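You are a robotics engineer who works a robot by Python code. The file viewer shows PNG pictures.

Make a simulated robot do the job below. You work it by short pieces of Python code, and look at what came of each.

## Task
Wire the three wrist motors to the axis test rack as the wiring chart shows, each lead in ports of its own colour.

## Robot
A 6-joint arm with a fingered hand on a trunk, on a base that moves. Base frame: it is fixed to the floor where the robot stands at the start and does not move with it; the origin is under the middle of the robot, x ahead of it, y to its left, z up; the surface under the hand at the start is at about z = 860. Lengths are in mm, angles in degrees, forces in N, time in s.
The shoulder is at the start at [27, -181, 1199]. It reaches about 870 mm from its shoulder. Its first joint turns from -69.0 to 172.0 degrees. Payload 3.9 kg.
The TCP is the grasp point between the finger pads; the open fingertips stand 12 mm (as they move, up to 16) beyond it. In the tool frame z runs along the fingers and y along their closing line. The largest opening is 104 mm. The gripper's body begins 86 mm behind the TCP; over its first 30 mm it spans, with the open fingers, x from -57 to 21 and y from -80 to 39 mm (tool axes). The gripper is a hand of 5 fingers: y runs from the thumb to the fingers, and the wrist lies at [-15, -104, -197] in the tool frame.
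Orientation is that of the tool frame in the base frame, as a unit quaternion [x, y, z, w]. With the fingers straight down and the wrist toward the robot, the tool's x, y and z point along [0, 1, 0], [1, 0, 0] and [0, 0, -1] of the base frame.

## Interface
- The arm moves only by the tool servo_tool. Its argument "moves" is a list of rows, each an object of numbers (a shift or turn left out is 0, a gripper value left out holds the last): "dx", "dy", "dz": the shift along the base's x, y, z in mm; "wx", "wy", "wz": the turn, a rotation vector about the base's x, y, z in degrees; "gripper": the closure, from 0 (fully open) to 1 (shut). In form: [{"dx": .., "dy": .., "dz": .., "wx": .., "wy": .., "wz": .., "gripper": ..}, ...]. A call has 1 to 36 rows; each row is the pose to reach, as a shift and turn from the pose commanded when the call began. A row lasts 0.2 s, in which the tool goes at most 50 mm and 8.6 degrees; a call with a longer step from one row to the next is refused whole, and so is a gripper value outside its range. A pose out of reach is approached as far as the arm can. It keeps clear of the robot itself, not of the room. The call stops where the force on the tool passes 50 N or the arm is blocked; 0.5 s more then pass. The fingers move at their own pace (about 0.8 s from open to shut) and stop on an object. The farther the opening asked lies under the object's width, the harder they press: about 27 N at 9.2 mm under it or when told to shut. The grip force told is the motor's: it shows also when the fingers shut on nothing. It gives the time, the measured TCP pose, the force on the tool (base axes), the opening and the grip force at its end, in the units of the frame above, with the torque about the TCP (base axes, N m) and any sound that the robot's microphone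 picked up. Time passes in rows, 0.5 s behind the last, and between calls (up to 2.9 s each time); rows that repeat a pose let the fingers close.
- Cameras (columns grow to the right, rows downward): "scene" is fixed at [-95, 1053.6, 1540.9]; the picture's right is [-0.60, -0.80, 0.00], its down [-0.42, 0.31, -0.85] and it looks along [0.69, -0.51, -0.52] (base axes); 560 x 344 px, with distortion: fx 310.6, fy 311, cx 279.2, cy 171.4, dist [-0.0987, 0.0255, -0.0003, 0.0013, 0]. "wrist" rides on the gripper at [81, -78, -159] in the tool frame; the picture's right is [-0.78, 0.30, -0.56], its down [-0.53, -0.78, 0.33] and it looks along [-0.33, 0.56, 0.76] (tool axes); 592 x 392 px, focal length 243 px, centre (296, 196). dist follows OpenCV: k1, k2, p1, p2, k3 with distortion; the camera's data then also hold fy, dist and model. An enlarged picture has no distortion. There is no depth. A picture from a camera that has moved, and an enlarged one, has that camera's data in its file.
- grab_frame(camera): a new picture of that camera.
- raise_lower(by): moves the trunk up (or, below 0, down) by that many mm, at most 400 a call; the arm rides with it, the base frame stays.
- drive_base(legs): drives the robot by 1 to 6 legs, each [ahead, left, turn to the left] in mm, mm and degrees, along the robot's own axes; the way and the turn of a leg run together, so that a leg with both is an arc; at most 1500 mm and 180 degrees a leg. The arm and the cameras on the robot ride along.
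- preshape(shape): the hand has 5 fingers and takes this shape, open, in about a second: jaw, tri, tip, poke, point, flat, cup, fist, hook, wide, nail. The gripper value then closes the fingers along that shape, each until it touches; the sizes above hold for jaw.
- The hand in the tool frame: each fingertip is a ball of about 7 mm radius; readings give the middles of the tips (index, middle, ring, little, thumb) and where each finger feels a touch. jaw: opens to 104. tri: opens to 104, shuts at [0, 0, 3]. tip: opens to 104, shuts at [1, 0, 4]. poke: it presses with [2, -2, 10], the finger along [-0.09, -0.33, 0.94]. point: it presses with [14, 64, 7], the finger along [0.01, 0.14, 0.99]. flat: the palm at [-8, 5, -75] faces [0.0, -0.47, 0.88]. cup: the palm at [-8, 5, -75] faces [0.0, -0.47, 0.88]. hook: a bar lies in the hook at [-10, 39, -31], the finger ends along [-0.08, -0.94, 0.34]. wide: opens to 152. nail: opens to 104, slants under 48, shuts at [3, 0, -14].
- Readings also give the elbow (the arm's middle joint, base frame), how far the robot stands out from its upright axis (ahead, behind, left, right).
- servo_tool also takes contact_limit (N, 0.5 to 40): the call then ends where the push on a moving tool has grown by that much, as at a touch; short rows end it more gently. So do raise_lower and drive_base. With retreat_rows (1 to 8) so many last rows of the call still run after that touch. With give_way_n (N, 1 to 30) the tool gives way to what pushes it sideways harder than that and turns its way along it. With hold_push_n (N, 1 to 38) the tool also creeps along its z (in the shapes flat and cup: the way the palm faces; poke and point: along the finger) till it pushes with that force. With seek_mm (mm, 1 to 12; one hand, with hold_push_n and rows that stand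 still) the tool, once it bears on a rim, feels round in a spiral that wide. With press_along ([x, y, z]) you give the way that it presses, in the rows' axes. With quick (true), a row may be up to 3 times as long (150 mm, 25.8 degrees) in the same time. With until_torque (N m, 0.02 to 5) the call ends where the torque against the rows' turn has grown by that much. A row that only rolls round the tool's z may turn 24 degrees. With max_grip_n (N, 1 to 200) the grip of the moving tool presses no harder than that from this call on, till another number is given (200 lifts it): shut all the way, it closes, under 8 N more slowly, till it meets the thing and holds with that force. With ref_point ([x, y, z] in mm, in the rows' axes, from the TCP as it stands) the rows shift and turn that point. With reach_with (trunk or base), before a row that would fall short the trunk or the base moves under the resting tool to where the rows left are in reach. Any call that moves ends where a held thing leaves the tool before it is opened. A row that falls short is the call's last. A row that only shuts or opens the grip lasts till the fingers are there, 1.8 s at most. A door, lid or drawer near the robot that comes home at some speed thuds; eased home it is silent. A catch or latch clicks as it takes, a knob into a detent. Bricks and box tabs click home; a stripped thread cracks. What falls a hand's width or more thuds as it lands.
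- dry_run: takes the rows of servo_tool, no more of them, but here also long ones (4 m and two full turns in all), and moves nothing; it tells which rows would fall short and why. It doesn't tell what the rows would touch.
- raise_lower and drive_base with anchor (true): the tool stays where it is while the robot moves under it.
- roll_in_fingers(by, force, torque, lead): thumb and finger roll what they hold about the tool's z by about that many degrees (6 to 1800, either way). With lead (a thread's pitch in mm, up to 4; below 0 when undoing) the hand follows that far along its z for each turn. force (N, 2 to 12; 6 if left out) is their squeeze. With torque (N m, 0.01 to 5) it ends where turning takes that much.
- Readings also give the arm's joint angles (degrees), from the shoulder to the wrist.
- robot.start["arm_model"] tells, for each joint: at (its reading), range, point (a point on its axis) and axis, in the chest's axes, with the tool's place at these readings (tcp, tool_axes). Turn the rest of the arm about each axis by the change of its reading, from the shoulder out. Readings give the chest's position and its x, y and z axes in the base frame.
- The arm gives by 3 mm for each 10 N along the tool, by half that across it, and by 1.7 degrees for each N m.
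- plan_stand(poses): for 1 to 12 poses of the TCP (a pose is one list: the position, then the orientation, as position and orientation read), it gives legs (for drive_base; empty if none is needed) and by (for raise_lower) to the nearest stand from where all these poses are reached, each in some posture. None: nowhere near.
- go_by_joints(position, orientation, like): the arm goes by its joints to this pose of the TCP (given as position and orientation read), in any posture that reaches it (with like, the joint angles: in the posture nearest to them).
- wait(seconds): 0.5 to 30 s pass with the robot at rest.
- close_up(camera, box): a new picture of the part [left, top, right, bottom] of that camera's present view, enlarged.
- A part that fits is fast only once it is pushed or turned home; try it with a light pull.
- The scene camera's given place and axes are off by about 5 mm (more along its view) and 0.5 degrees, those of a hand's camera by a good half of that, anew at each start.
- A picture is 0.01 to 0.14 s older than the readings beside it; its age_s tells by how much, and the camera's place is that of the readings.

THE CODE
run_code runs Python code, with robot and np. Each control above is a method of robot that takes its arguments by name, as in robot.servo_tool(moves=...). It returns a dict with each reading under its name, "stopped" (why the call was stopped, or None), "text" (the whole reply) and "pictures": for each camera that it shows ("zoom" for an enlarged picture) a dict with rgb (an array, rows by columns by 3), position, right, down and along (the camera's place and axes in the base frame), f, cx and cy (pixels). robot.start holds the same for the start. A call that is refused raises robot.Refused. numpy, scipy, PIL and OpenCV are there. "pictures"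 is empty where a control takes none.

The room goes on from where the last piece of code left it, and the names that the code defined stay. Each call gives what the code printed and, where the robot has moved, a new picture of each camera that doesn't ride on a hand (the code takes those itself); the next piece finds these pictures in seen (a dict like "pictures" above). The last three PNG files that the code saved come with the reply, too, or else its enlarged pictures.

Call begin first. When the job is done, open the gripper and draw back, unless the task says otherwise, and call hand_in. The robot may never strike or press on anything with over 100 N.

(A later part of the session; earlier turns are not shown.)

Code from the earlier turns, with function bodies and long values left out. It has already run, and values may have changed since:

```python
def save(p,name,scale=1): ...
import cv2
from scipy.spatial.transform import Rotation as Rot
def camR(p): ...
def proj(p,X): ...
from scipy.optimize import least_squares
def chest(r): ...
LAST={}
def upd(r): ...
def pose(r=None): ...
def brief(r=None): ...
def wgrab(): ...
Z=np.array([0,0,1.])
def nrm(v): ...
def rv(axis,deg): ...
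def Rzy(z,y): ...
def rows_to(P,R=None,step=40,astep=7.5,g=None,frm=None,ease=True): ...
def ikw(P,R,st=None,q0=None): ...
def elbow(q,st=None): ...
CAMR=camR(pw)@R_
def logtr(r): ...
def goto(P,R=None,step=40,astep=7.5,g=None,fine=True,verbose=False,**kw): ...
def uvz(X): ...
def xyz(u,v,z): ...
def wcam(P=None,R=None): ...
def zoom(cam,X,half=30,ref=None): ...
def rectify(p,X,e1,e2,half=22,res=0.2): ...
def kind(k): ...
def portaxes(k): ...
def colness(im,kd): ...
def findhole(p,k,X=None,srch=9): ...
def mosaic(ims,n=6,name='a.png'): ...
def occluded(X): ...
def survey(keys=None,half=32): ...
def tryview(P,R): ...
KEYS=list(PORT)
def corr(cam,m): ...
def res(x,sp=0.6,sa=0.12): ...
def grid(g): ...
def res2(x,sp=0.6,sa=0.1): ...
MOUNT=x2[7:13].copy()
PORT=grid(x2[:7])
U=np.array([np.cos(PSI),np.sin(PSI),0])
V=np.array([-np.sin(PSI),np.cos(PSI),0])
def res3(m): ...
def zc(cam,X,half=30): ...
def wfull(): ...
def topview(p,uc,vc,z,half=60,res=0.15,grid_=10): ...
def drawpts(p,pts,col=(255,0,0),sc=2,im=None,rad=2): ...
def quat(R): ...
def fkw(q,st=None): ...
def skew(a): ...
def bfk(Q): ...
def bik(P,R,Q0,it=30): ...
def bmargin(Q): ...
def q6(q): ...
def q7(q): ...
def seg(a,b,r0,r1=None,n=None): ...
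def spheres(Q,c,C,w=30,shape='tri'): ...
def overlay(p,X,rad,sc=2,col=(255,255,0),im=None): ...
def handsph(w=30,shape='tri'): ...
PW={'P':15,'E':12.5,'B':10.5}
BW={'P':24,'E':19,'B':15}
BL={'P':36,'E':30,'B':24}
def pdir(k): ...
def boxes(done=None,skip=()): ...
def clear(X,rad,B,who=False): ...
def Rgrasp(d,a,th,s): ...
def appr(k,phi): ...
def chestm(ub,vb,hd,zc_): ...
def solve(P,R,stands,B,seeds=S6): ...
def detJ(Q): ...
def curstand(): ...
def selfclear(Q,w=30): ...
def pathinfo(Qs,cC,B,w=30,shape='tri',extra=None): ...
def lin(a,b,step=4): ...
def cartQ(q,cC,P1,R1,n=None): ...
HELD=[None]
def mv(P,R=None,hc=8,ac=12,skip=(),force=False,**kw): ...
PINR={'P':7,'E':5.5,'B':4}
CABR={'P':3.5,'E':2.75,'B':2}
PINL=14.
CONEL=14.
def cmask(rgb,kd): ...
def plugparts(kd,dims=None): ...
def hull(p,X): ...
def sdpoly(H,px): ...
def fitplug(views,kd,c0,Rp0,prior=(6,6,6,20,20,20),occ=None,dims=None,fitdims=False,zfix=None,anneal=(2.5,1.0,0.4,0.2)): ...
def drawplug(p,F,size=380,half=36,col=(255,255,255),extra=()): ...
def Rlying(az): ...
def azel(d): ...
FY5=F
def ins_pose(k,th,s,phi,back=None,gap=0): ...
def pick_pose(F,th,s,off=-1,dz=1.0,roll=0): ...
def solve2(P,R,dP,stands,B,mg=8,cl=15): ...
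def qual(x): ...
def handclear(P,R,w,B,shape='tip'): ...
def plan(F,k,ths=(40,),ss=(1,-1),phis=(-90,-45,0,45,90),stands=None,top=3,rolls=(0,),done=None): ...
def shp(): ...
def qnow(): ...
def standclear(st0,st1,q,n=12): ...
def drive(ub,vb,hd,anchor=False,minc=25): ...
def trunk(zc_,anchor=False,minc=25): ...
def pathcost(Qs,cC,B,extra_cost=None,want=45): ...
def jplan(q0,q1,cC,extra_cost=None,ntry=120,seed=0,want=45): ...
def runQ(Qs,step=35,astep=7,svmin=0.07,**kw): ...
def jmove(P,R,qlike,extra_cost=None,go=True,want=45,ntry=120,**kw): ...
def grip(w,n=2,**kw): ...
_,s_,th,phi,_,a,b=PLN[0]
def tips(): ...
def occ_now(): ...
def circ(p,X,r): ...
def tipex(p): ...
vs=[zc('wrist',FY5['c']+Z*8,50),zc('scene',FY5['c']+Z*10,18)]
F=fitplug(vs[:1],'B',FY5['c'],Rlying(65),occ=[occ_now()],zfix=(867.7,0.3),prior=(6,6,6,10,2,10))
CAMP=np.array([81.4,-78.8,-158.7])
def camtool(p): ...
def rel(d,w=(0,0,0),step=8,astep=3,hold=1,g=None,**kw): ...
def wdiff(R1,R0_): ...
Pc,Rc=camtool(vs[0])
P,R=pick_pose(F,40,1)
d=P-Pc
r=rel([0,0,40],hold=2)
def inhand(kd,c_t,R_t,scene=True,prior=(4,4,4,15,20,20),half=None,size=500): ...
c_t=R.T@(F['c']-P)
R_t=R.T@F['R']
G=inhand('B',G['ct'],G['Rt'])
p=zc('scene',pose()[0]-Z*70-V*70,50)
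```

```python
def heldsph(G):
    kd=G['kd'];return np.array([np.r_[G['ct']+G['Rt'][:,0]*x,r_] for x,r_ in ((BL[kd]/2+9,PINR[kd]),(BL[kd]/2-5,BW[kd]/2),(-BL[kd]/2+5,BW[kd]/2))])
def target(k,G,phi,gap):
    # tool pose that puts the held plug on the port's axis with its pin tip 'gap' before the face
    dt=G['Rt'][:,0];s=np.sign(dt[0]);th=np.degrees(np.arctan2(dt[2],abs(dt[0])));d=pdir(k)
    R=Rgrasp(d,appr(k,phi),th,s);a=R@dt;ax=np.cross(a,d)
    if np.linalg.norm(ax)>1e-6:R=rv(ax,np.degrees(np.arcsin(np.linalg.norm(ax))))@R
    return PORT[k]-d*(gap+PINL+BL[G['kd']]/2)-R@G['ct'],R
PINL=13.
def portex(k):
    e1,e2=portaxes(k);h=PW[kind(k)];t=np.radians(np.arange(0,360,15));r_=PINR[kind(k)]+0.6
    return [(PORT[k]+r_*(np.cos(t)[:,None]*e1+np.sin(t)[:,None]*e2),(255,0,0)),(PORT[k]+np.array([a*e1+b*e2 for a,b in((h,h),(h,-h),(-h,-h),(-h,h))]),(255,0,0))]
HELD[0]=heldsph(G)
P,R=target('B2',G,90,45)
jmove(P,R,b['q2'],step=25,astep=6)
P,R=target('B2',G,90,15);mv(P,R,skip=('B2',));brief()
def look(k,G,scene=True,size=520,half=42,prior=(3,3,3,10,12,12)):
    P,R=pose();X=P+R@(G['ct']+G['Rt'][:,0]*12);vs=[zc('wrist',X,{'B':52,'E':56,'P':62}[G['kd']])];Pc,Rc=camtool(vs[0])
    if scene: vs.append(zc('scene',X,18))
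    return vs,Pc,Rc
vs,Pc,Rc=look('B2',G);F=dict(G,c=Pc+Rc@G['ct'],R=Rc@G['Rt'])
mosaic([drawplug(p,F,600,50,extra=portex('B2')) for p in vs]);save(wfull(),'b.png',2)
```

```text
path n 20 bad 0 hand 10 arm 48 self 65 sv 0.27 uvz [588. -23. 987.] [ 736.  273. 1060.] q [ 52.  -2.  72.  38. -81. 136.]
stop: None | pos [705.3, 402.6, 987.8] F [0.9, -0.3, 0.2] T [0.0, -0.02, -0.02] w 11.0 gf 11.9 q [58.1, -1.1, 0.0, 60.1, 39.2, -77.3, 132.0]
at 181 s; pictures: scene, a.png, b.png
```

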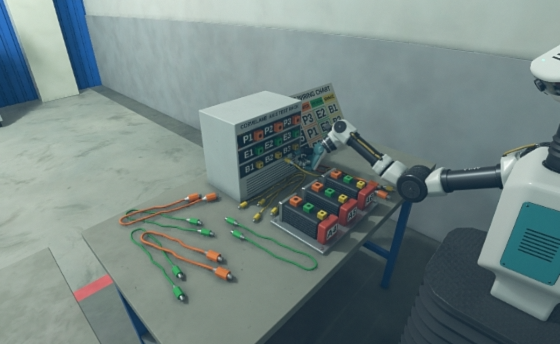

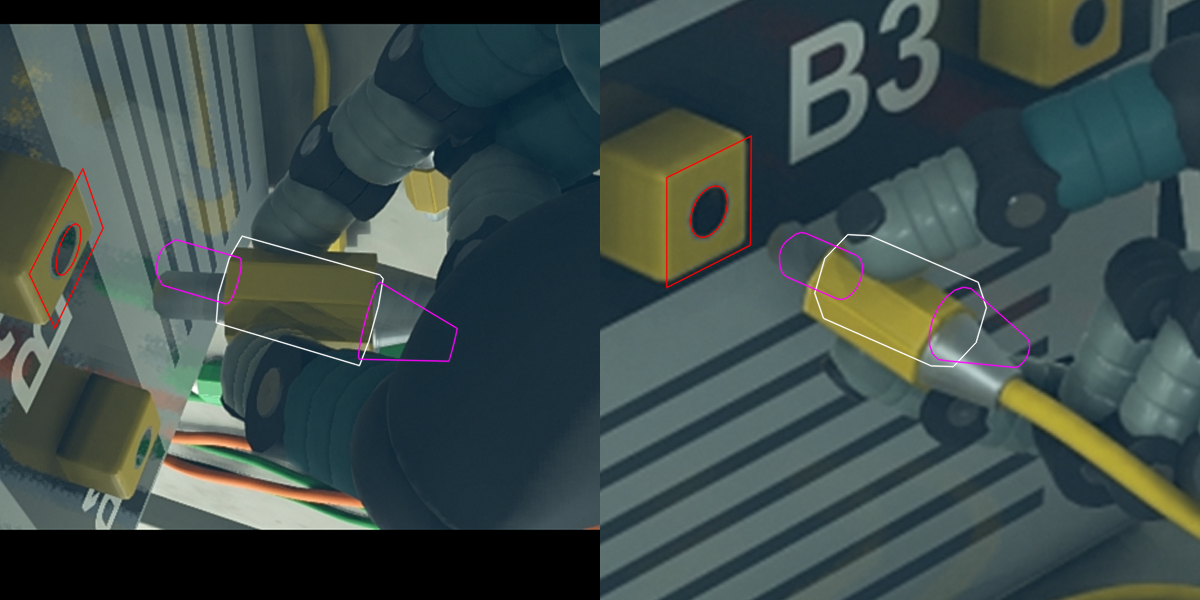

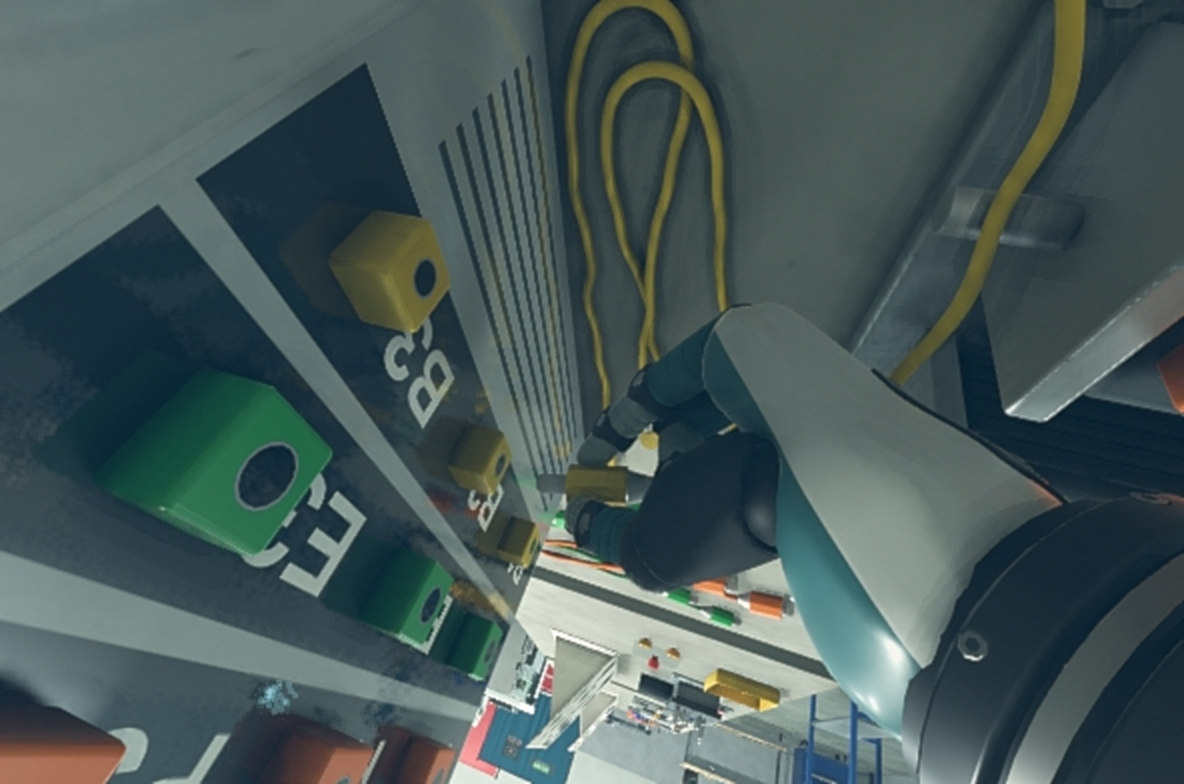

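```python
def report(F,k=None):
    dt=F['Rt'][:,0];s='in hand c %s theta %.1f side %.1f | sd %s cost %.0f'%(F['ct'],np.degrees(np.arctan2(dt[2],abs(dt[0]))),np.degrees(np.arcsin(dt[1])),F['sd'],F['cost'])
    if k:
        d=pdir(k);tip=F['c']+F['R'][:,0]*(BL[F['kd']]/2+PINL);e=uvz(tip-PORT[k]);a=uvz(F['R'][:,0])
        s+='\n  tip-port uvz %s axis %s tilt %.1f'%(e,np.round(a*100),np.degrees(np.arccos(min(1,F['R'][:,0]@d))))
    print(s)
def portocc(k):
    out=[]
    for kk in KEYS:
        if kind(kk)==kind(k):
            for t in (3,10,17): out.append(np.r_[PORT[kk]+pdir(kk)*t,-PW[kind(kk)]*1.45])
    return out
def meas(G,k=None,scene=True,prior=(3,3,3,12,15,15),name='a.png',size=520,half=45,vs=None):
    if vs is None: vs,Pc,Rc=look(k,G,scene)
    else: Pc,Rc=camtool(vs[0])
    kd=G['kd'];o=occ_now();v2=[]
    for p in vs:
        p=dict(p);im=np.array(p['rgb']).copy()
        p['kill']=np.zeros(im.shape[:2],np.uint8)
        for kk in KEYS:
            if kind(kk)==kd:
                e1,e2=portaxes(kk);h=PW[kd]+1.5;X=np.array([PORT[kk]+a*h*e1+b*h*e2+pdir(kk)*t for a in(-1,1) for b in(-1,1) for t in(-1,22)])
                if ((X-p['position'])@p['along']).min()>30: cv2.fillConvexPoly(p['kill'],hull(p,X).astype(np.int32),1)
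        v2.append(p)
    F=fitplug2(v2,kd,Pc+Rc@G['ct'],Rc@G['Rt'],occ=[o]*len(vs),prior=prior)
    F['ct']=Rc.T@(F['c']-Pc);F['Rt']=Rc.T@F['R'];F['Pc']=Pc;F['Rc']=Rc;F['vs']=vs;report(F,k)
    F['ims']=[drawplug(p,dict(F,c=F['c']+(F['off'] if i else 0)),size,half,extra=portex(k) if k else tipex(p)) for i,p in enumerate(vs)]
    if name: mosaic(F['ims'],name=name)
    HELD[0]=heldsph(F)
    return F
def fitplug2(views,kd,c0,Rp0,prior=(6,6,6,20,20,20),occ=None,zfix=None,anneal=(2.5,1.0,0.4,0.2),offsd=0.8):
    c=np.array(c0,float);Rp=np.array(Rp0);parts=plugparts(kd);x=np.zeros(9);prior=np.array(list(prior)+[offsd]*3,float)
    def st(x): return c+Rp@x[:3],Rp@Rot.from_rotvec(np.radians(x[3:6])).as_matrix()
    masks=[cmask(p['rgb'],kd) for p in views]
    for sg in anneal:
        D=[];c1,RR=st(x)
        for vi,(p,m) in enumerate(zip(views,masks)):
            cc=c1+(x[6:9] if vi else 0)
            k=p['f']/((cc-p['position'])@p['along']);Hh,Ww=m.shape;stp=max(1,int(k*max(sg,0.35)*0.8));sp=max(sg*k,0.7)
            yy,xx=np.mgrid[0:Hh:stp,0:Ww:stp];px=np.c_[xx.ravel(),yy.ravel()]+0.5
            sd=sdpoly(hull(p,cc+parts['body']@RR.T),px);sel=sd<(3*sg+1)*k;px=px[sel];ii=(px-0.5).astype(int)
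            valid=np.ones(m.shape,np.float32)
            if occ is not None and occ[vi] is not None:
                dp=(cc-p['position'])@p['along']
                for o in occ[vi]:
                    dd=(o[:3]-p['position'])@p['along']
                    if 20<dd<dp+4:
                        u,v=proj(p,o[:3]);cv2.circle(valid,(int(u),int(v)),int(o[3]*p['f']/dd),0,-1)
                valid=np.maximum(valid,(m>0.9).astype(np.float32))
            if 'kill' in p: valid[(p['kill']>0)&(m>0.05)]=0
            cab=hull(p,cc+np.array([[-BL[kd]/2-xx_,a*(CABR[kd]+e_),b*(CABR[kd]+e_)] for xx_,e_ in((CONEL-1,1),(CONEL+25,8)) for a in(-1,1) for b in(-1,1)])@RR.T)
            cv2.fillConvexPoly(valid,cab.astype(np.int32),0)
            vb=cv2.GaussianBlur(valid,(0,0),sp)+1e-4;mb=cv2.GaussianBlur(m*valid,(0,0),sp)/vb
            D.append((p,px,mb[ii[:,1],ii[:,0]],valid[ii[:,1],ii[:,0]]*vb[ii[:,1],ii[:,0]]**2*(stp/k)*np.sqrt(min(1,k/5))/np.sqrt(sg),np.hypot(sp,0.8)))
        def rf(x):
            c1,RR=st(x);out=[]
            for vi,(p,px,mv_,wt,sp) in enumerate(D):
                cc=c1+(x[6:9] if vi else 0)
                sig=lambda H:1/(1+np.exp(np.clip(1.7*sdpoly(H,px)/sp,-30,30)))
                S=sig(hull(p,cc+parts['body']@RR.T));ax=(p['position']-cc)@RR[:,0]
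                if ax>BL[kd]/2:S=S*(1-sig(hull(p,cc+parts['pin']@RR.T)))
                elif ax<-BL[kd]/2:S=S*(1-sig(hull(p,cc+parts['cone']@RR.T)))
                e=S-mv_;e=e/np.sqrt(1+(e/0.6)**2);out.append(e*wt*1.2)
            if zfix is not None: out.append([(c1[2]-zfix[0])/zfix[1]])
            return np.r_[np.concatenate(out),x/prior]
        s=least_squares(rf,x,x_scale=np.minimum(prior,[1,1,1,4,4,4,1,1,1]),max_nfev=25);x=s.x
    cc,RR=st(x);sd=np.sqrt(np.diag(np.linalg.inv(s.jac.T@s.jac)))
    return dict(c=cc,R=RR,x=x,sd=sd[:6],cost=s.cost,kd=kd,off=x[6:9])
G=meas(G,'B2',vs=vs);print(G['off'],LAST['fingertips']);print([l for l in LAST['text'].split('\n') if l.startswith('touch')])
p=zc('scene',PORT['A6P']+Z*0,60);save(p,'b.png',2)
```

```text
in hand c [-3.9  0.8  7.9] theta 40.9 side -10.8 | sd [0.2 0.2 0.7 2.4 1.  0.7] cost 170
  tip-port uvz [-17.7   4.1   3.3] axis [98.  5. 21.] tilt 12.7
[-0.8 -0.6 -0.6] [[1.4, 11.7, 4.0], [-8.9, -2.2, -59.6], [-24.7, -3.4, -65.9], [-37.5, -6.5, -69.8], [-0.8, -13.2, 2.6]]
['touch: [[2.1, 7.6, 4.2], -, -, -, [0.2, -8.2, 2.7]]']
at 185 s; pictures: a.png, b.png
```

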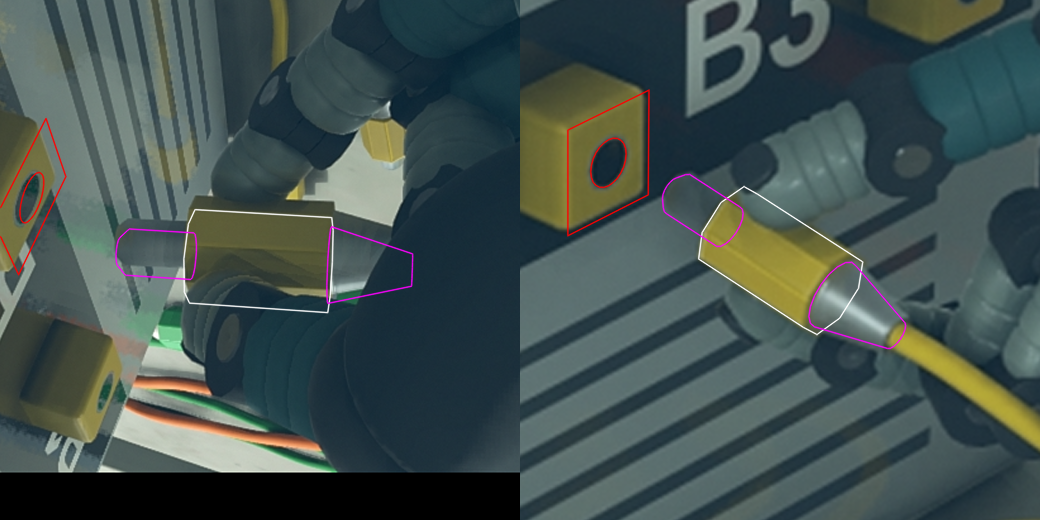

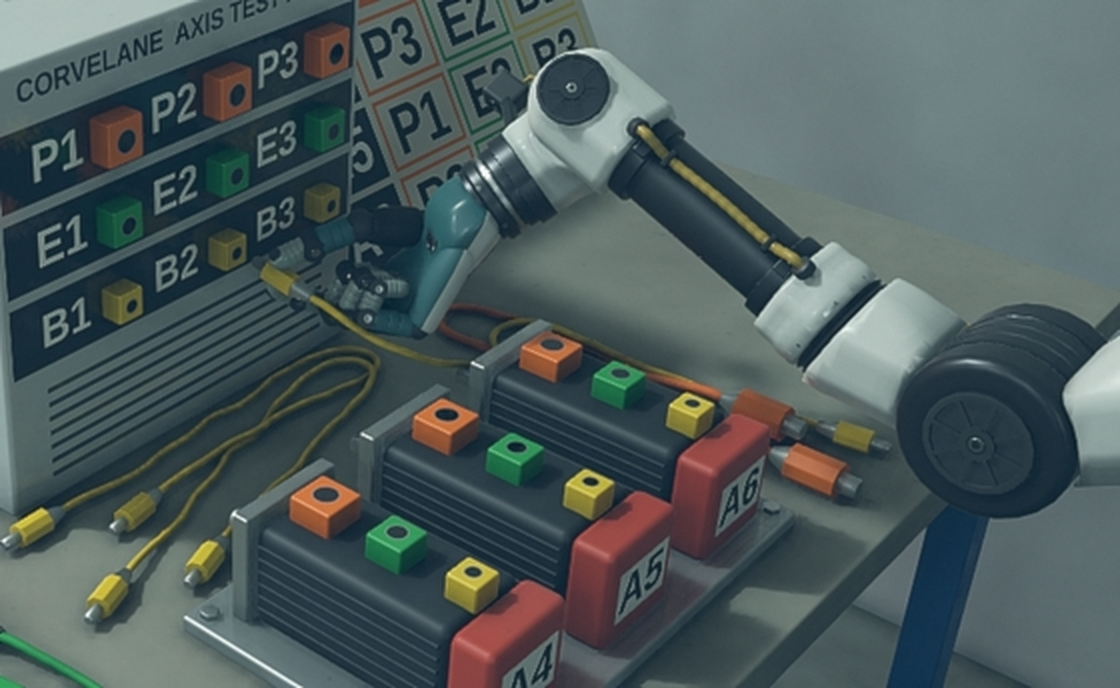

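```python
def cmask(rgb,kd):
    im=cv2.GaussianBlur(np.asarray(rgb).astype(np.float32),(0,0),0.8);s=im.sum(-1)+20;a=(im[...,0]-im[...,1])/s;b=(im[...,1]-im[...,2])/s;cl=lambda x:np.clip(x,0,1)
    if kd=='B': f=b-0.025;gate=cl((a+0.16)/0.05)*cl((0.16-a)/0.04);lo=0.06
    elif kd=='E': f=b-0.4*a-0.04;gate=cl((b-0.02)/0.03)*cl((-a-0.1)/0.06);lo=0.1
    else: f=a+0.05;gate=cl((b+0.0)/0.025);lo=0.12
    f=f*gate;mx=np.maximum(cv2.dilate(cv2.GaussianBlur(f,(0,0),1.0),np.ones((7,7),np.uint8)),lo)
    return cl((f/mx-0.25)/0.5)
G=meas(G,'B2',vs=vs);print(G['off'])
mosaic([np.repeat((cmask(p['rgb'],'B')*255).astype('uint8')[...,None],3,2) for p in vs],name='b.png')
```

```text
in hand c [-2.4  2.5  6.2] theta 40.8 side -11.4 | sd [0.1 0.3 0.6 2.6 0.9 0.7] cost 51
  tip-port uvz [-17.5   1.9   1.9] axis [97.  5. 22.] tilt 13.3
[0.3 0.2 0.1]
at 185 s; pictures: a.png, b.png
```

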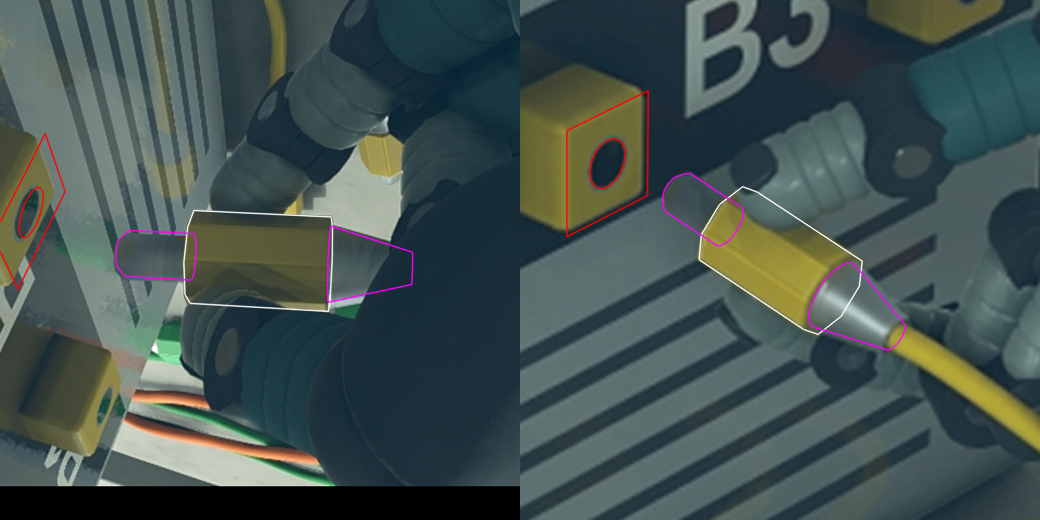

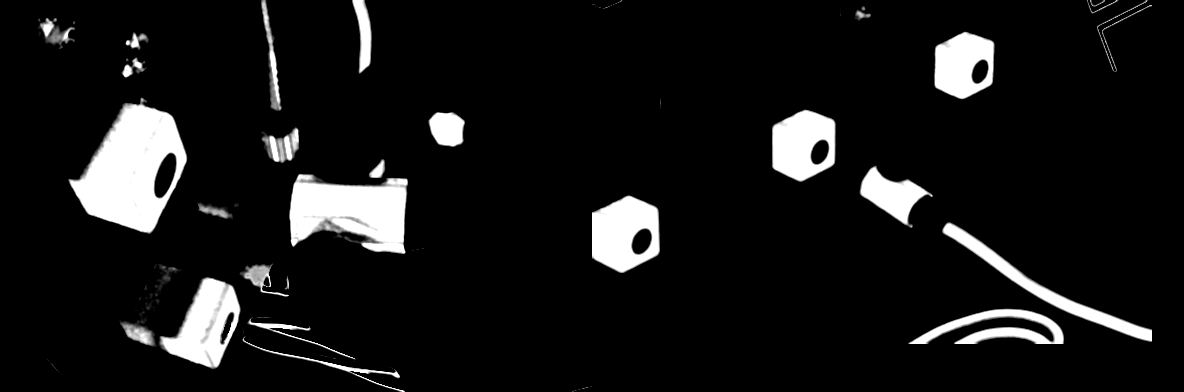

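```python
def align(k,F,gap,rot=1.0,off=(0,0,0),check=True,hcmin=1):
    d=pdir(k);a=F['R'][:,0];tip=F['c']+a*(BL[F['kd']]/2+PINL);ax=np.cross(a,d);ang=np.degrees(np.arcsin(min(1,np.linalg.norm(ax))))*rot
    Rc=rv(ax,ang) if ang>1e-3 else np.eye(3);T=PORT[k]-d*gap+xyz(*off);dP=T+Rc@(F['Pc']-tip)-F['Pc']
    if check:
        Pf=F['Pc']+dP+d*(gap+PINL);Rf=Rc@F['Rc'];hc=handclear(Pf,Rf,LAST['grip_width']+3,boxes(skip=(k,)),shp());cC=chest(LAST)
        Q1=cartQ(qnow(),cC,F['Pc']+dP,Rf);Q2=None if Q1 is None else cartQ(Q1[-1],cC,Pf+d*5,Rf)
        if Q2 is None: raise RuntimeError('not reachable')
        I=pathinfo(Q2,cC,boxes());print('  align turn %.1f shift %s | home: hand %s arm %.0f mg %.0f sv %.2f'%(ang,uvz(dP),hc,I['arm'].min(),I['mg'].min(),I['sv'].min()))
        if hc[0]<hcmin or I['arm'].min()<5: raise RuntimeError('clearance')
    return rel(dP,nrm(ax)*ang if ang>1e-3 else (0,0,0),step=5,astep=2.5,hold=2)
align('B2',G,5);brief();G=meas(G,'B2');print(G['off'])
```

```text
Traceback (most recent call last):
  File "code32", line 12, in <module>
    align('B2',G,5);brief();G=meas(G,'B2');print(G['off'])
    ~~~~~^^^^^^^^^^
  File "code32", line 8, in align
    if Q2 is None: raise RuntimeError('not reachable')
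                   ^^^^^^^^^^^^^^^^^^^^^^^^^^^^^^^^^^^
RuntimeError: not reachable
at 185 s; pictures: none, as the robot has not moved
```

```python
def aligned_pose(k,F,gap):
    d=pdir(k);a=F['R'][:,0];tip=F['c']+a*(BL[F['kd']]/2+PINL);ax=np.cross(a,d);Rc=rv(ax,np.degrees(np.arcsin(min(1,np.linalg.norm(ax)))))
    return PORT[k]-d*gap+Rc@(F['Pc']-tip),Rc@F['Rc']
def nearstands(poses,du=(-60,-30,0,30,60,90,120),dv=(-150,-100,-50,0,50,100,150),dh=(-15,0,15),zs=(1200,1250,1300,1340),top=4):
    # anchored move at the present pose, then the listed poses in turn
    s0=np.array(curstand());S=np.array([(s0[0]+a,s0[1]+b,s0[2]+h,z) for a in du for b in dv for h in dh for z in zs if -60<s0[0]+a<=(150 if abs(s0[2]+h)<10 else 128) and s0[1]+b<810 and abs(s0[2]+h)<40]);B=boxes()
    P0,R0_=pose();Q=np.tile(qnow(),(len(S),1));ok=np.ones(len(S),bool);d0=np.sign(detJ(Q[:1])[0][0]);qq=np.ones(len(S))*9;pq=np.ones(len(S))*9
    def stepto(Sx,P,R,Q):
        cc=[chestm(*s) for s in Sx];cs=np.array([c[0] for c in cc]);Cs=np.array([c[1] for c in cc])
        Q2,e=bik(np.einsum('nji,nj->ni',Cs,P-cs),Cs.transpose(0,2,1)@R,Q,20);d,sv=detJ(Q2);X,rad=spheres(Q2,cs,Cs)
        q_=np.minimum.reduce([bmargin(Q2)/25,clear(X,rad,B)/50,sv/0.15,selfclear(Q2)/40]);return Q2,(e<0.5)&(np.sign(d)==d0)&(np.abs(Q2-Q).max(1)<35),q_
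    for s in (0.33,0.66,1):
        Sx=s0+(S-s0)*s;Sx[:,3]=np.where(S[:,3]>s0[3],S[:,3],s0[3]);Q,o,q_=stepto(Sx,P0,R0_,Q);ok&=o;pq=np.minimum(pq,q_)
    Q,o,q_=stepto(S,P0,R0_,Q);ok&=o;pq=np.minimum(pq,q_);pp,RR=P0,R0_
    for P,R in poses:
        w=Rot.from_matrix(R@RR.T).as_rotvec();n=int(max(np.linalg.norm(P-pp)/50,np.degrees(np.linalg.norm(w))/12))+1
        for s in np.arange(1,n+1)/n:
            Q,o,q_=stepto(S,pp+(P-pp)*s,Rot.from_rotvec(w*s).as_matrix()@RR,Q);ok&=o;pq=np.minimum(pq,q_)
        qq=np.minimum(qq,q_);pp,RR=P,R
    sc=np.where(ok&(pq>0.15),np.minimum(qq,1.2)+0.5*np.minimum(pq,0.7)-np.linalg.norm((S-s0)*[1,1,4,1],axis=1)/1000,-9);o=np.argsort(-sc)[:top]
    for i in o: print(S[i],'%.2f %.2f %.2f'%(sc[i],qq[i],pq[i]),Q[i].round())
    return S[o[0]] if sc[o[0]]>-9 else None
def restand(S):
    st=curstand()
    if S[3]>st[3]: trunk(S[3],anchor=True)
    drive(*S[:3],anchor=True)
    if S[3]<=st[3]: trunk(S[3],anchor=True)
    brief()
S=nearstands([aligned_pose('B2',G,10),aligned_pose('B2',G,-16)])
```

```text
[  36.6  401.2   14.6 1300. ] 1.40 1.19 0.79 [ 48.  21.  53.  52. -76. 137.]
[  66.6  501.2   14.6 1300. ] 1.35 1.29 1.17 [ 42.  33.  58.  64. -79. 133.]
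[  36.6  501.2   14.6 1250. ] 1.34 1.16 1.16 [ 53.  32.  51.  60. -83. 133.]
[  96.6  501.2   14.6 1340. ] 1.32 1.28 0.81 [ 33.  34.  64.  67. -75. 134.]
at 185 s; pictures: none, as the robot has not moved
```

```python
rel(-U*12);restand(S);G=meas(G,'B2',name=None)
align('B2',G,6);brief();G=meas(G,'B2');print(G['off'])
```

```text
stand [  43.9  398.5   14.4 1301.2]
stop: None | pos [695.3, 397.1, 985.4] F [0.4, -0.6, -0.1] T [0.0, 0.01, 0.03] w 11.2 gf 12.6 q [30.6, 24.3, 0.0, 77.0, 58.0, -67.1, 134.9]
in hand c [-2.   1.9  5.4] theta 41.3 side -12.0 | sd [0.1 0.2 0.6 2.8 0.9 0.6] cost 22
  tip-port uvz [-27.4  -2.4   3.1] axis [97.  5. 23.] tilt 13.7
  align turn 13.7 shift [20.9  3.7  3.1] | home: hand (15.6, 'E2', 10) arm 62 mg 30 sv 0.21
stop: None | pos [715.5, 404.2, 989.8] F [0.5, -0.5, -0.3] T [0.01, -0.01, 0.06] w 11.2 gf 12.4 q [41.6, 21.4, 0.0, 66.0, 52.0, -78.2, 143.0]
in hand c [-1.8  1.8  5.1] theta 40.5 side -11.9 | sd [0.1 0.2 0.7 2.7 0.8 0.6] cost 26
  tip-port uvz [-7.  -0.8  0.2] axis [100.  -1.   0.] tilt 0.7
[ 0.1 -0.   0.2]
at 199 s; pictures: scene, a.png
```

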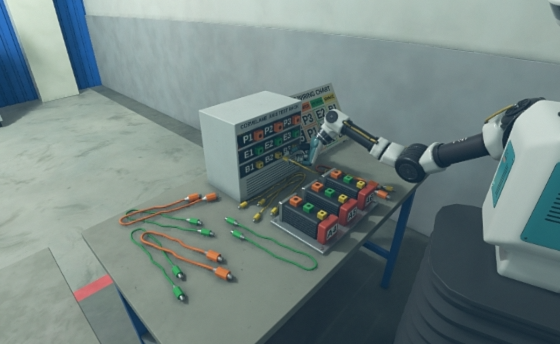

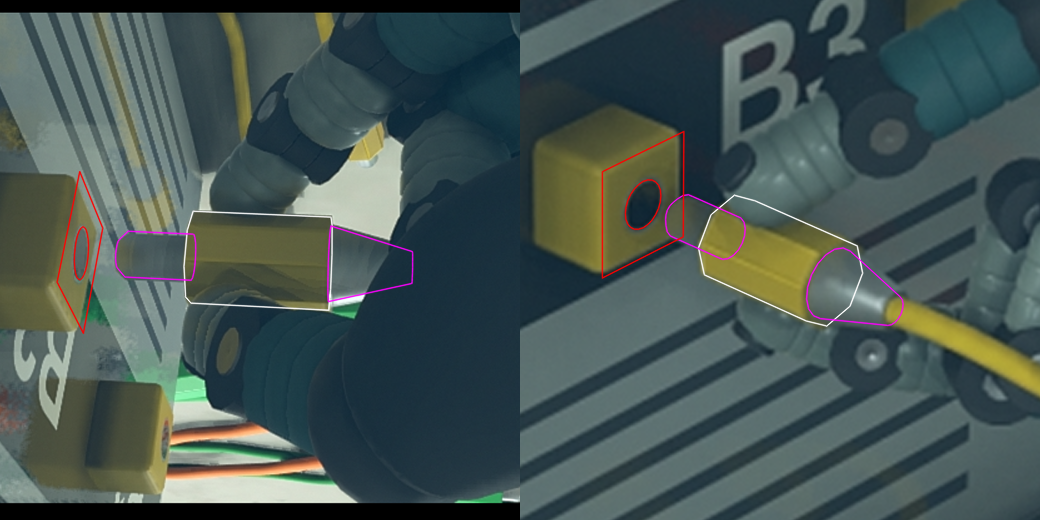

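```python
def sounds(r): return [l for l in r['text'].split('\n') if any(w in l.lower() for w in('sound','click','thud','heard','crack'))]
def push(k,steps,flim=9):
    d=pdir(k);p0=pose()[0];tot=0
    for s in steps:
        r=rel(d*s,step=1.5,hold=2);tot+=s;Fm=np.array(r.get('mean force',r['force']))
        print('  cmd %.1f moved %s F %s w %.1f gf %.1f'%(tot,uvz(pose()[0]-p0),uvz(Fm),r['grip_width'],r['grasp_force']),r['stopped'] or '',sounds(r) or '')
        if -Fm@d>flim or r['stopped']: break
align('B2',G,3)
push('B2',[3,3,3,3],flim=4)
G=meas(G,'B2')
```

```text
align turn 0.7 shift [ 4.   0.5 -0.2] | home: hand (15.4, 'E2', 10) arm 61 mg 30 sv 0.20
  cmd 3.0 moved [3.  0.7 0.3] F [ 0.  -0.2  0. ] w 11.2 gf 12.1  
  cmd 6.0 moved [ 4.7 -0.2  0.3] F [-0.6  0.2  0.3] w 11.2 gf 12.7  
  cmd 9.0 moved [ 8.7 -1.3  0.1] F [-1.7 -1.2 -0.1] w 9.2 gf 15.0  
  cmd 12.0 moved [ 9.6 -0.9 -0.6] F [-3.2 -2.  -1.1] w 7.1 gf 26.6  
in hand c [-5.2  3.7  5.4] theta 38.1 side -18.3 | sd [0.2 0.4 0.7 3.  1.3 1.4] cost 38
  tip-port uvz [ 4.1 -0.6 -0.2] axis [99. -4. 11.] tilt 6.7
at 207 s; pictures: scene, a.png
```

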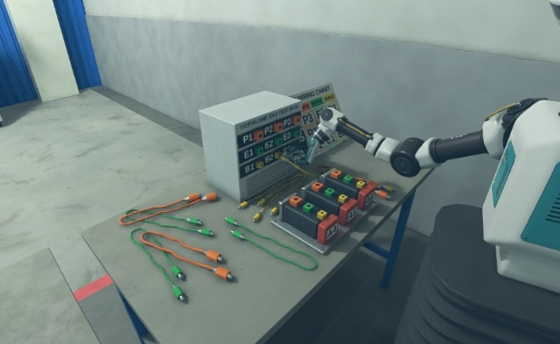

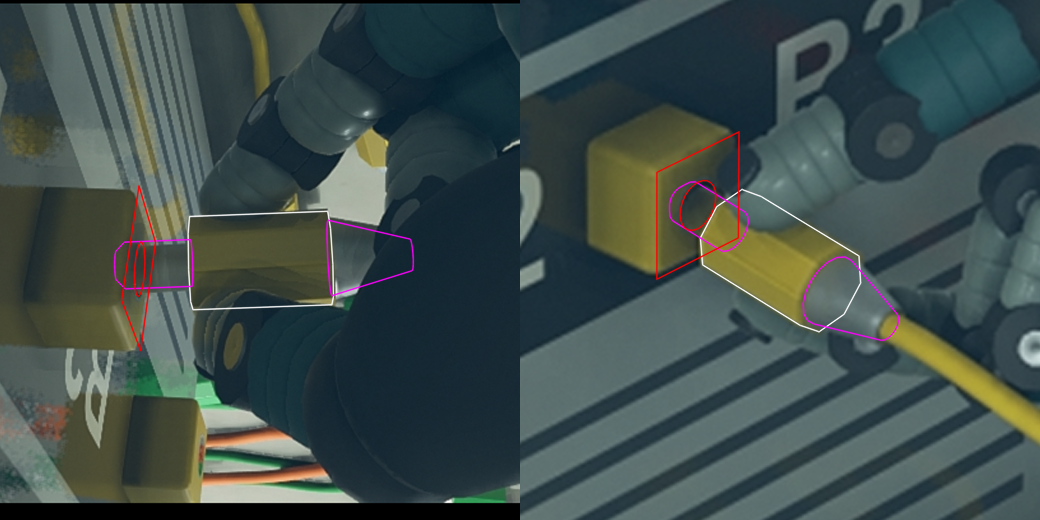

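```python
def touchl(): return [l for l in LAST['text'].split('\n') if l.startswith('touch')]
print(LAST['fingertips'],touchl())
def apush(k,n,step=1.2,gain=0.6,flim=10,latmax=1.5,quiet=False):
    d=pdir(k);p0=pose()[0];tot=0;Fm=np.array(LAST.get('mean force',LAST['force']))
    for i in range(n):
        lat=Fm-d*(Fm@d);ln=np.linalg.norm(lat);mvl=lat*gain*(ln>0.4)
        if np.linalg.norm(mvl)>1.5: mvl*=1.5/np.linalg.norm(mvl)
        s=step if ln<latmax else step*0.3
        r=rel(d*s+mvl,step=2.5,hold=2);tot+=s;Fm=np.array(r.get('mean force',r['force']));snd=sounds(r)
        if not quiet or snd: print('  cmd %.1f moved %s F %s w %.1f gf %.1f'%(tot,uvz(pose()[0]-p0),uvz(Fm),r['grip_width'],r['grasp_force']),r['stopped'] or '',snd or '')
        if -Fm@d>flim or r['stopped'] or snd: break
    return Fm
upd(robot.wait(seconds=0.6));print(uvz(LAST['force']))
apush('B2',5,flim=7)
G=meas(G,'B2');print(LAST['fingertips'],touchl())
```

```text
[[1.0, 11.7, 3.8], [-8.9, -2.2, -59.6], [-24.7, -3.4, -65.9], [-37.0, -5.5, -70.6], [-6.3, -11.5, 2.2]] ['touch: [[-0.5, 8.1, 4.3], -, -, -, [-3.6, -7.2, 1.6]]']
[-2.7 -3.3 -1. ]
  cmd 0.4 moved [ 0.4 -0.5 -0.2] F [-4.2 -1.3 -0.5] w 6.9 gf 27.3  
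  cmd 1.6 moved [ 1.8 -1.8 -0.1] F [-5.3 -0.8 -0.5] w 6.8 gf 27.0  
  cmd 2.8 moved [ 1.5 -1.9 -1.5] F [-6.7 -0.9 -0.5] w 7.0 gf 27.7  
  cmd 4.0 moved [ 1.6 -2.1 -1.6] F [-8.6 -0.2 -0.2] w 7.0 gf 27.1  
in hand c [-6.2  3.4  3.7] theta 42.7 side -22.1 | sd [0.2 0.3 0.7 2.9 1.1 1. ] cost 29
  tip-port uvz [6.1 0.7 0.6] axis [98.  3. 17.] tilt 10.1
[[1.0, 11.7, 3.8], [-8.9, -2.2, -59.6], [-24.7, -3.4, -65.9], [-37.0, -5.5, -70.6], [-7.8, -9.3, 2.2]] ['touch: [[-0.9, 8.2, 4.5], -, -, -, [-6.5, -5.8, 2.3]]']
at 211 s; pictures: scene, a.png
```

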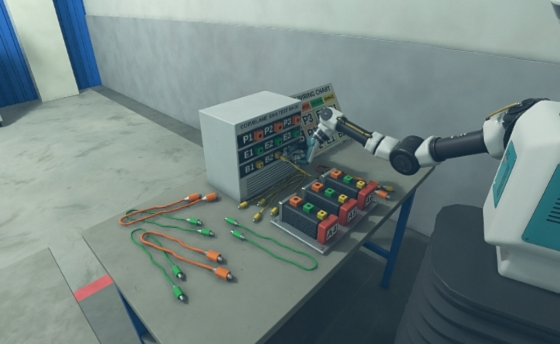

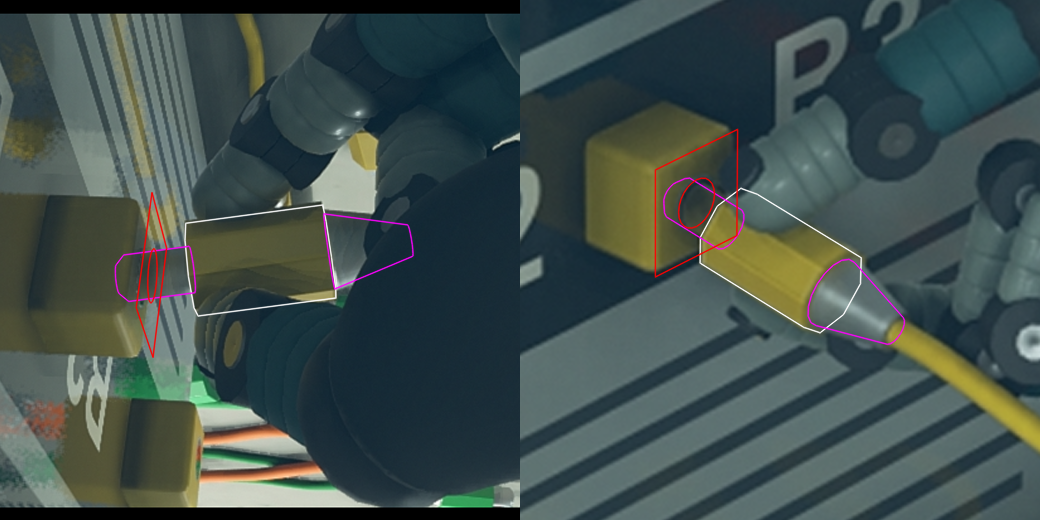

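```python
def straighten(k,F,frac=1.0,back=0):
    d=pdir(k);a=F['R'][:,0];tip=F['c']+a*(BL[F['kd']]/2+PINL);piv=tip-a*max(0,(tip-PORT[k])@d)/2;ax=np.cross(a,d);ang=np.degrees(np.arcsin(np.linalg.norm(ax)))*frac
    dP=piv+rv(ax,ang)@(F['Pc']-piv)-F['Pc']-d*back
    hc=handclear(F['Pc']+dP+d*10,rv(ax,ang)@F['Rc'],LAST['grip_width']+3,boxes(skip=(k,)),shp());print('  turn %.1f'%ang,uvz(dP),hc);assert hc[0]>1
    r=rel(dP,nrm(ax)*ang,step=1.5,astep=1.5,hold=2);print('  F',uvz(r['mean force']),sounds(r))
rel(-U*2,step=2,hold=2);print(uvz(LAST['mean force']))
straighten('B2',G)
G=meas(G,'B2');print(LAST['fingertips'],touchl())
```

```text
[-6.8 -0.1  0.3]
  turn 10.1 [-0.1  0.6  3.3] (9.9, 'rack', 8)
  F [-2.1  0.  -2. ] []
in hand c [-5.3  3.9  3.4] theta 44.8 side -22.5 | sd [0.1 0.3 0.8 2.7 1.2 1.2] cost 35
  tip-port uvz [ 7.1 -1.  -1.4] axis [100.   3.   1.] tilt 2.1
[[1.0, 11.7, 3.8], [-8.9, -2.2, -59.6], [-24.7, -3.4, -65.9], [-37.0, -5.5, -70.6], [-7.7, -9.5, 0.9]] ['touch: [[0.0, 9.2, 3.6], -, -, -, [-5.7, -6.0, 1.9]]']
at 214 s; pictures: scene, a.png
```

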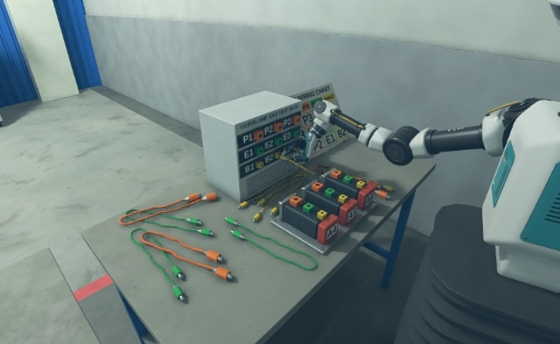

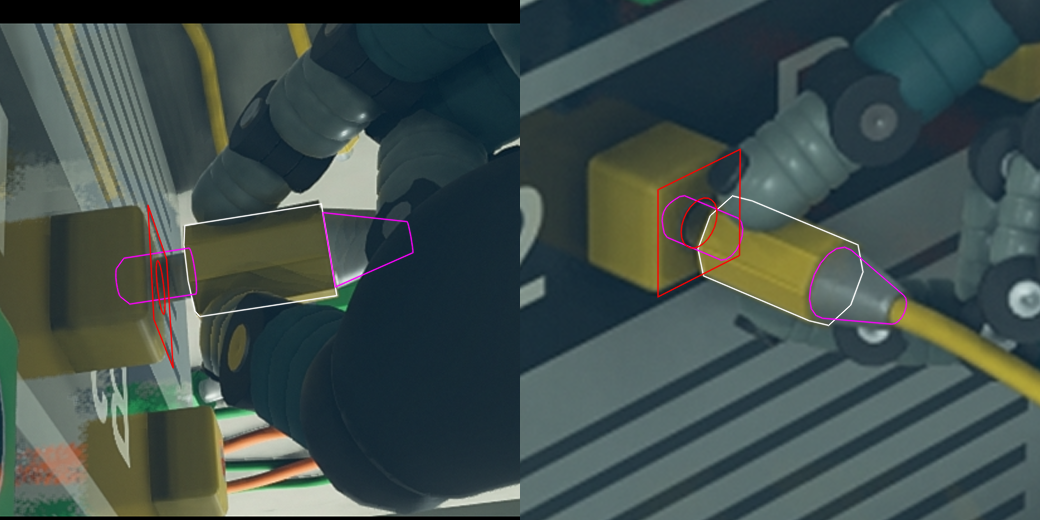

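```python
apush('B2',12,flim=14)
G=meas(G,'B2');print(LAST['fingertips'],touchl())
```

```text
cmd 0.4 moved [ 0.   0.1 -0.1] F [-2.2 -0.4 -1.6] w 6.2 gf 26.7  
  cmd 0.7 moved [-1.  -0.  -2.2] F [-3.3 -0.3  0.1] w 6.2 gf 27.4  
  cmd 1.9 moved [-0.8  0.  -2.2] F [-5.  -0.8  0.3] w 6.2 gf 27.1  
  cmd 3.1 moved [-0.6 -0.1 -2.2] F [-6.7 -0.4  0.4] w 6.1 gf 27.0  
  cmd 4.3 moved [ 1.2  0.1 -1.3] F [-9.6  0.1  0.5] w 6.2 gf 27.1  
  cmd 5.5 moved [ 1.4 -0.1 -1.1] F [-10.3   0.7  -0. ] w 6.2 gf 26.8  
  cmd 6.7 moved [ 1.6  0.1 -1.3] F [-13.2  -0.7   0.4] w 6.2 gf 26.9  
  cmd 7.9 moved [ 1.7 -0.  -1. ] F [-13.7  -0.1   0.2] w 6.2 gf 27.3  
  cmd 9.1 moved [ 1.9 -1.3 -1.9] F [-16.7  -0.    0.1] w 6.1 gf 27.0  
in hand c [-7.5  4.7  3.2] theta 44.4 side -23.5 | sd [0.2 0.3 0.8 2.7 1.1 1. ] cost 29
  tip-port uvz [ 7.5 -0.4 -0.9] axis [100.   3.   2.] tilt 2.5
[[1.0, 11.7, 3.8], [-8.9, -2.2, -59.6], [-24.7, -3.4, -65.9], [-37.0, -5.5, -70.6], [-9.7, -9.4, 1.1]] ['touch: [[-0.7, 9.3, 4.1], -, -, -, [-7.5, -5.2, 2.0]]']
at 220 s; pictures: scene, a.png
```

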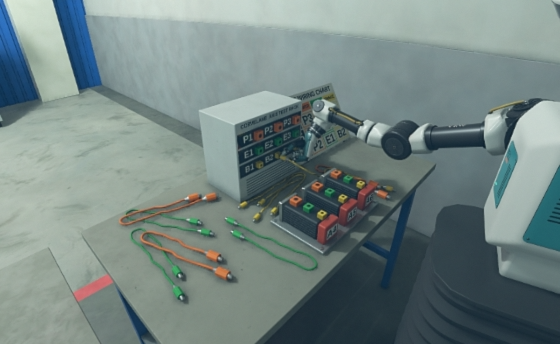

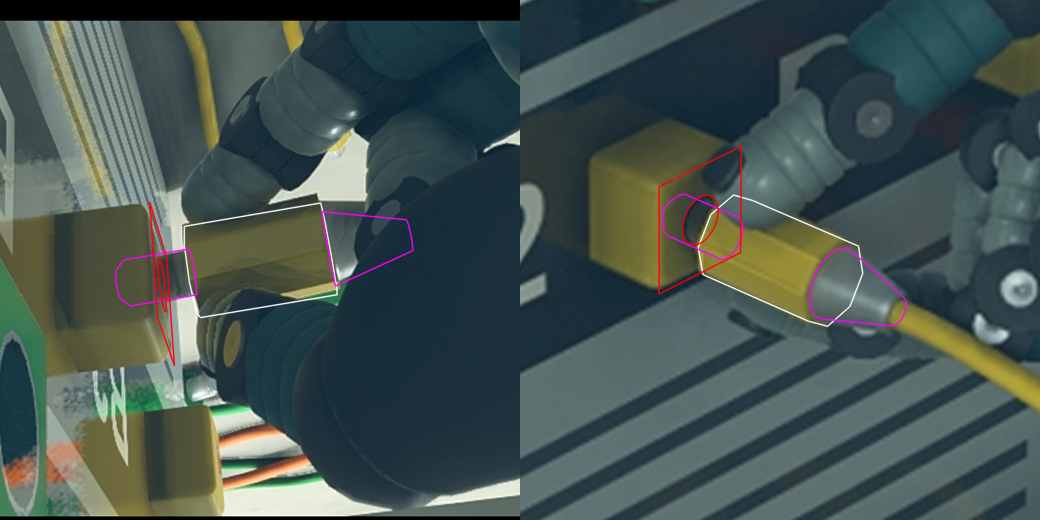

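```python
print(LAST['text']);print(uvz(np.array(LAST['wrist_torque'])*1000))
P,R=pose();print(uvz(P),uvz(P+R@CAMP),handclear(P,R,10,boxes(skip=('B2',))))
p=wfull();save(p,'a.png',2)
p=zc('scene',P+Z*60-V*70,36);save(p,'b.png',2)
```

```text
clock: 220.1
position: [736.6, 404.0, 988.3]
orientation: [0.722, -0.314, 0.066, -0.613]
force: [-16.1, -3.5, 0.5]
mean force: [-16.4, -2.99, 0.13]
wrist_torque: [0.07, 0.06, 0.09]
grip_width: 6.1
grasp_force: 27.0
shape: tip
fingertips: [[1.0, 11.7, 3.8], [-8.9, -2.2, -59.6], [-24.7, -3.4, -65.9], [-37.0, -5.5, -70.6], [-9.7, -9.4, 1.1]]
touch: [[-0.7, 9.3, 4.1], -, -, -, [-7.5, -5.2, 2.0]]
joint angles: [57.9, 19.4, 0.0, 40.1, 48.2, -81.7, 139.7]
elbow: [353.5, 258.3, 1158.8]
joints allow a turn about the tool's z of: [0.0, -110.0]
trunk travel left (down, up): [-404.0, 53.0]
robot x, y, heading: [-27.5, 400.0, 24.6]
stands out: [713.0, 316.0, 284.0, 481.0]
chest position: [-56.9, 384.7, 1300.7]
chest axes: [[0.9095, 0.4157, -0.0071], [-0.4157, 0.9095, 0.0021], [0.0074, 0.0011, 1.0]]
[79.5 46.6 90. ]
[796.5 267.1 988.3] [ 783.3   93.3 1075.8] (15.3, 'E2', 10)
at 220 s; pictures: a.png, b.png
```

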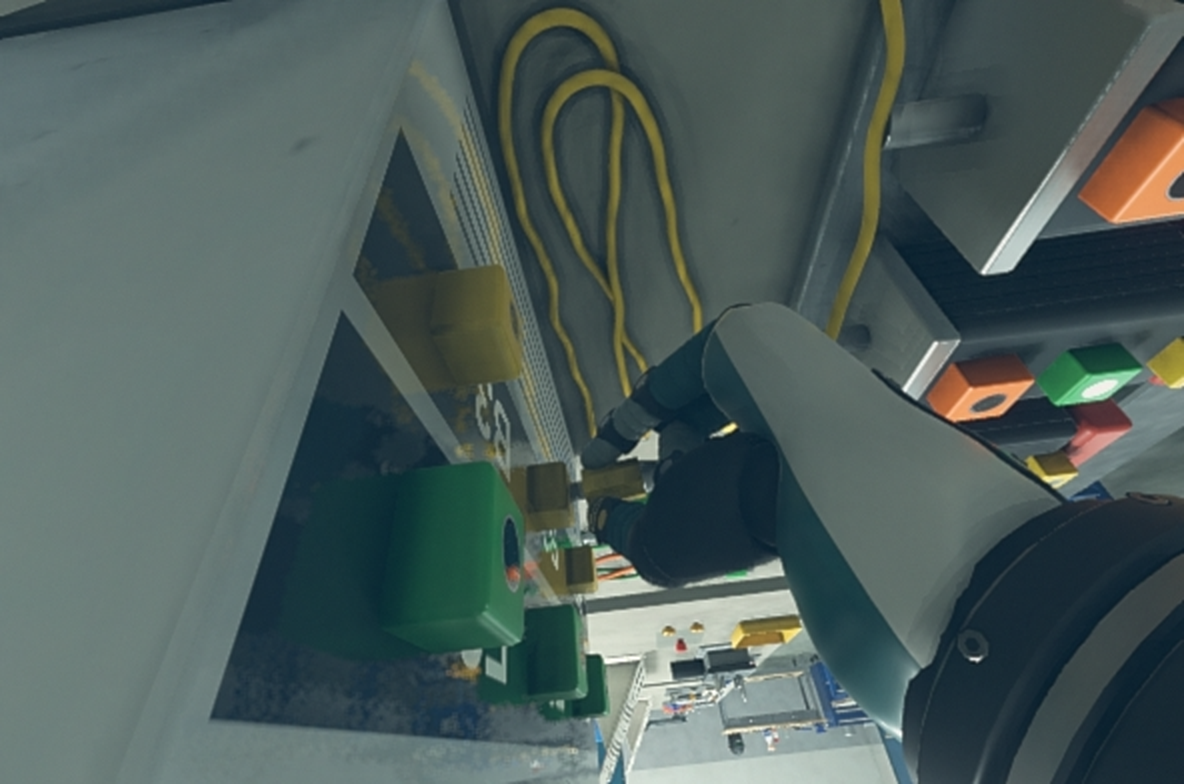

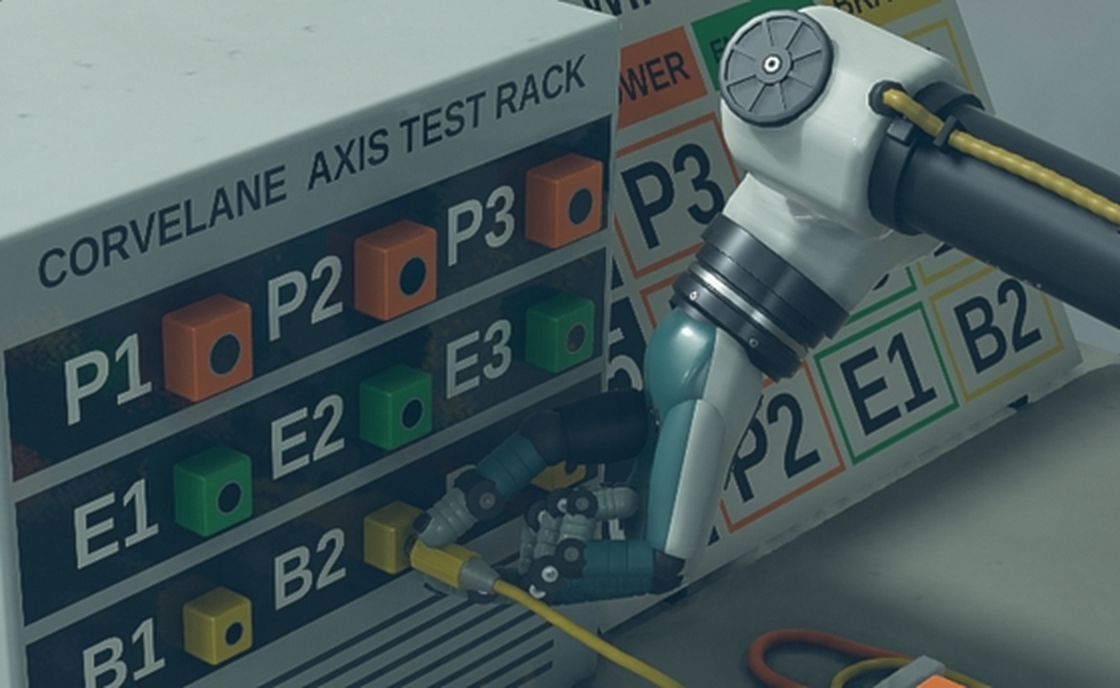

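```python
def ft(n=3):
    Fs=[];Ts=[]
    for i in range(n):
        r=upd(robot.wait(seconds=0.5));Fs.append(r.get('mean force',r['force']));Ts.append(r['wrist_torque'])
        if sounds(r):print(sounds(r))
    return np.mean(Fs,0),np.mean(Ts,0)*1000
def holeM(k,n=3):
    Fm,T=ft(n);P=pose()[0];M=T-np.cross(PORT[k]+pdir(k)*3-P,Fm);print('  P',uvz(P-PORT[k]),'F',uvz(Fm),'M',uvz(M).round(),'w',LAST['grip_width']);return Fm,M
holeM('B2',5)
for i in range(4):
    r=rel(V*0.7,hold=2);print(sounds(r));Fm,M=holeM('B2')
    if Fm@U>-8: break
G=meas(G,'B2')
```

```text
P [-10.   -9.7   3.8] F [-15.8  -0.3   0.5] M [ 24. -14. -73.] w 5.4
[]
  P [-10.  -10.1   4. ] F [-13.7  -0.8   1.1] M [ -8. -40. -84.] w 5.4
[]
  P [-9.5 -9.7  4.5] F [-13.8  -1.    0.8] M [  7. -51. -55.] w 5.7
['heard: snap']
  P [-5.9 -8.6  3.9] F [-6.9 -2.   1.3] M [ 29.  16. -15.] w 5.6
in hand c [-9.3  5.9  5.1] theta 51.4 side -24.7 | sd [0.3 0.5 1.  5.  2.1 2. ] cost 26
  tip-port uvz [13.2  5.2  1.2] axis [99. 14.  6.] tilt 8.5
at 229 s; pictures: scene, a.png
```

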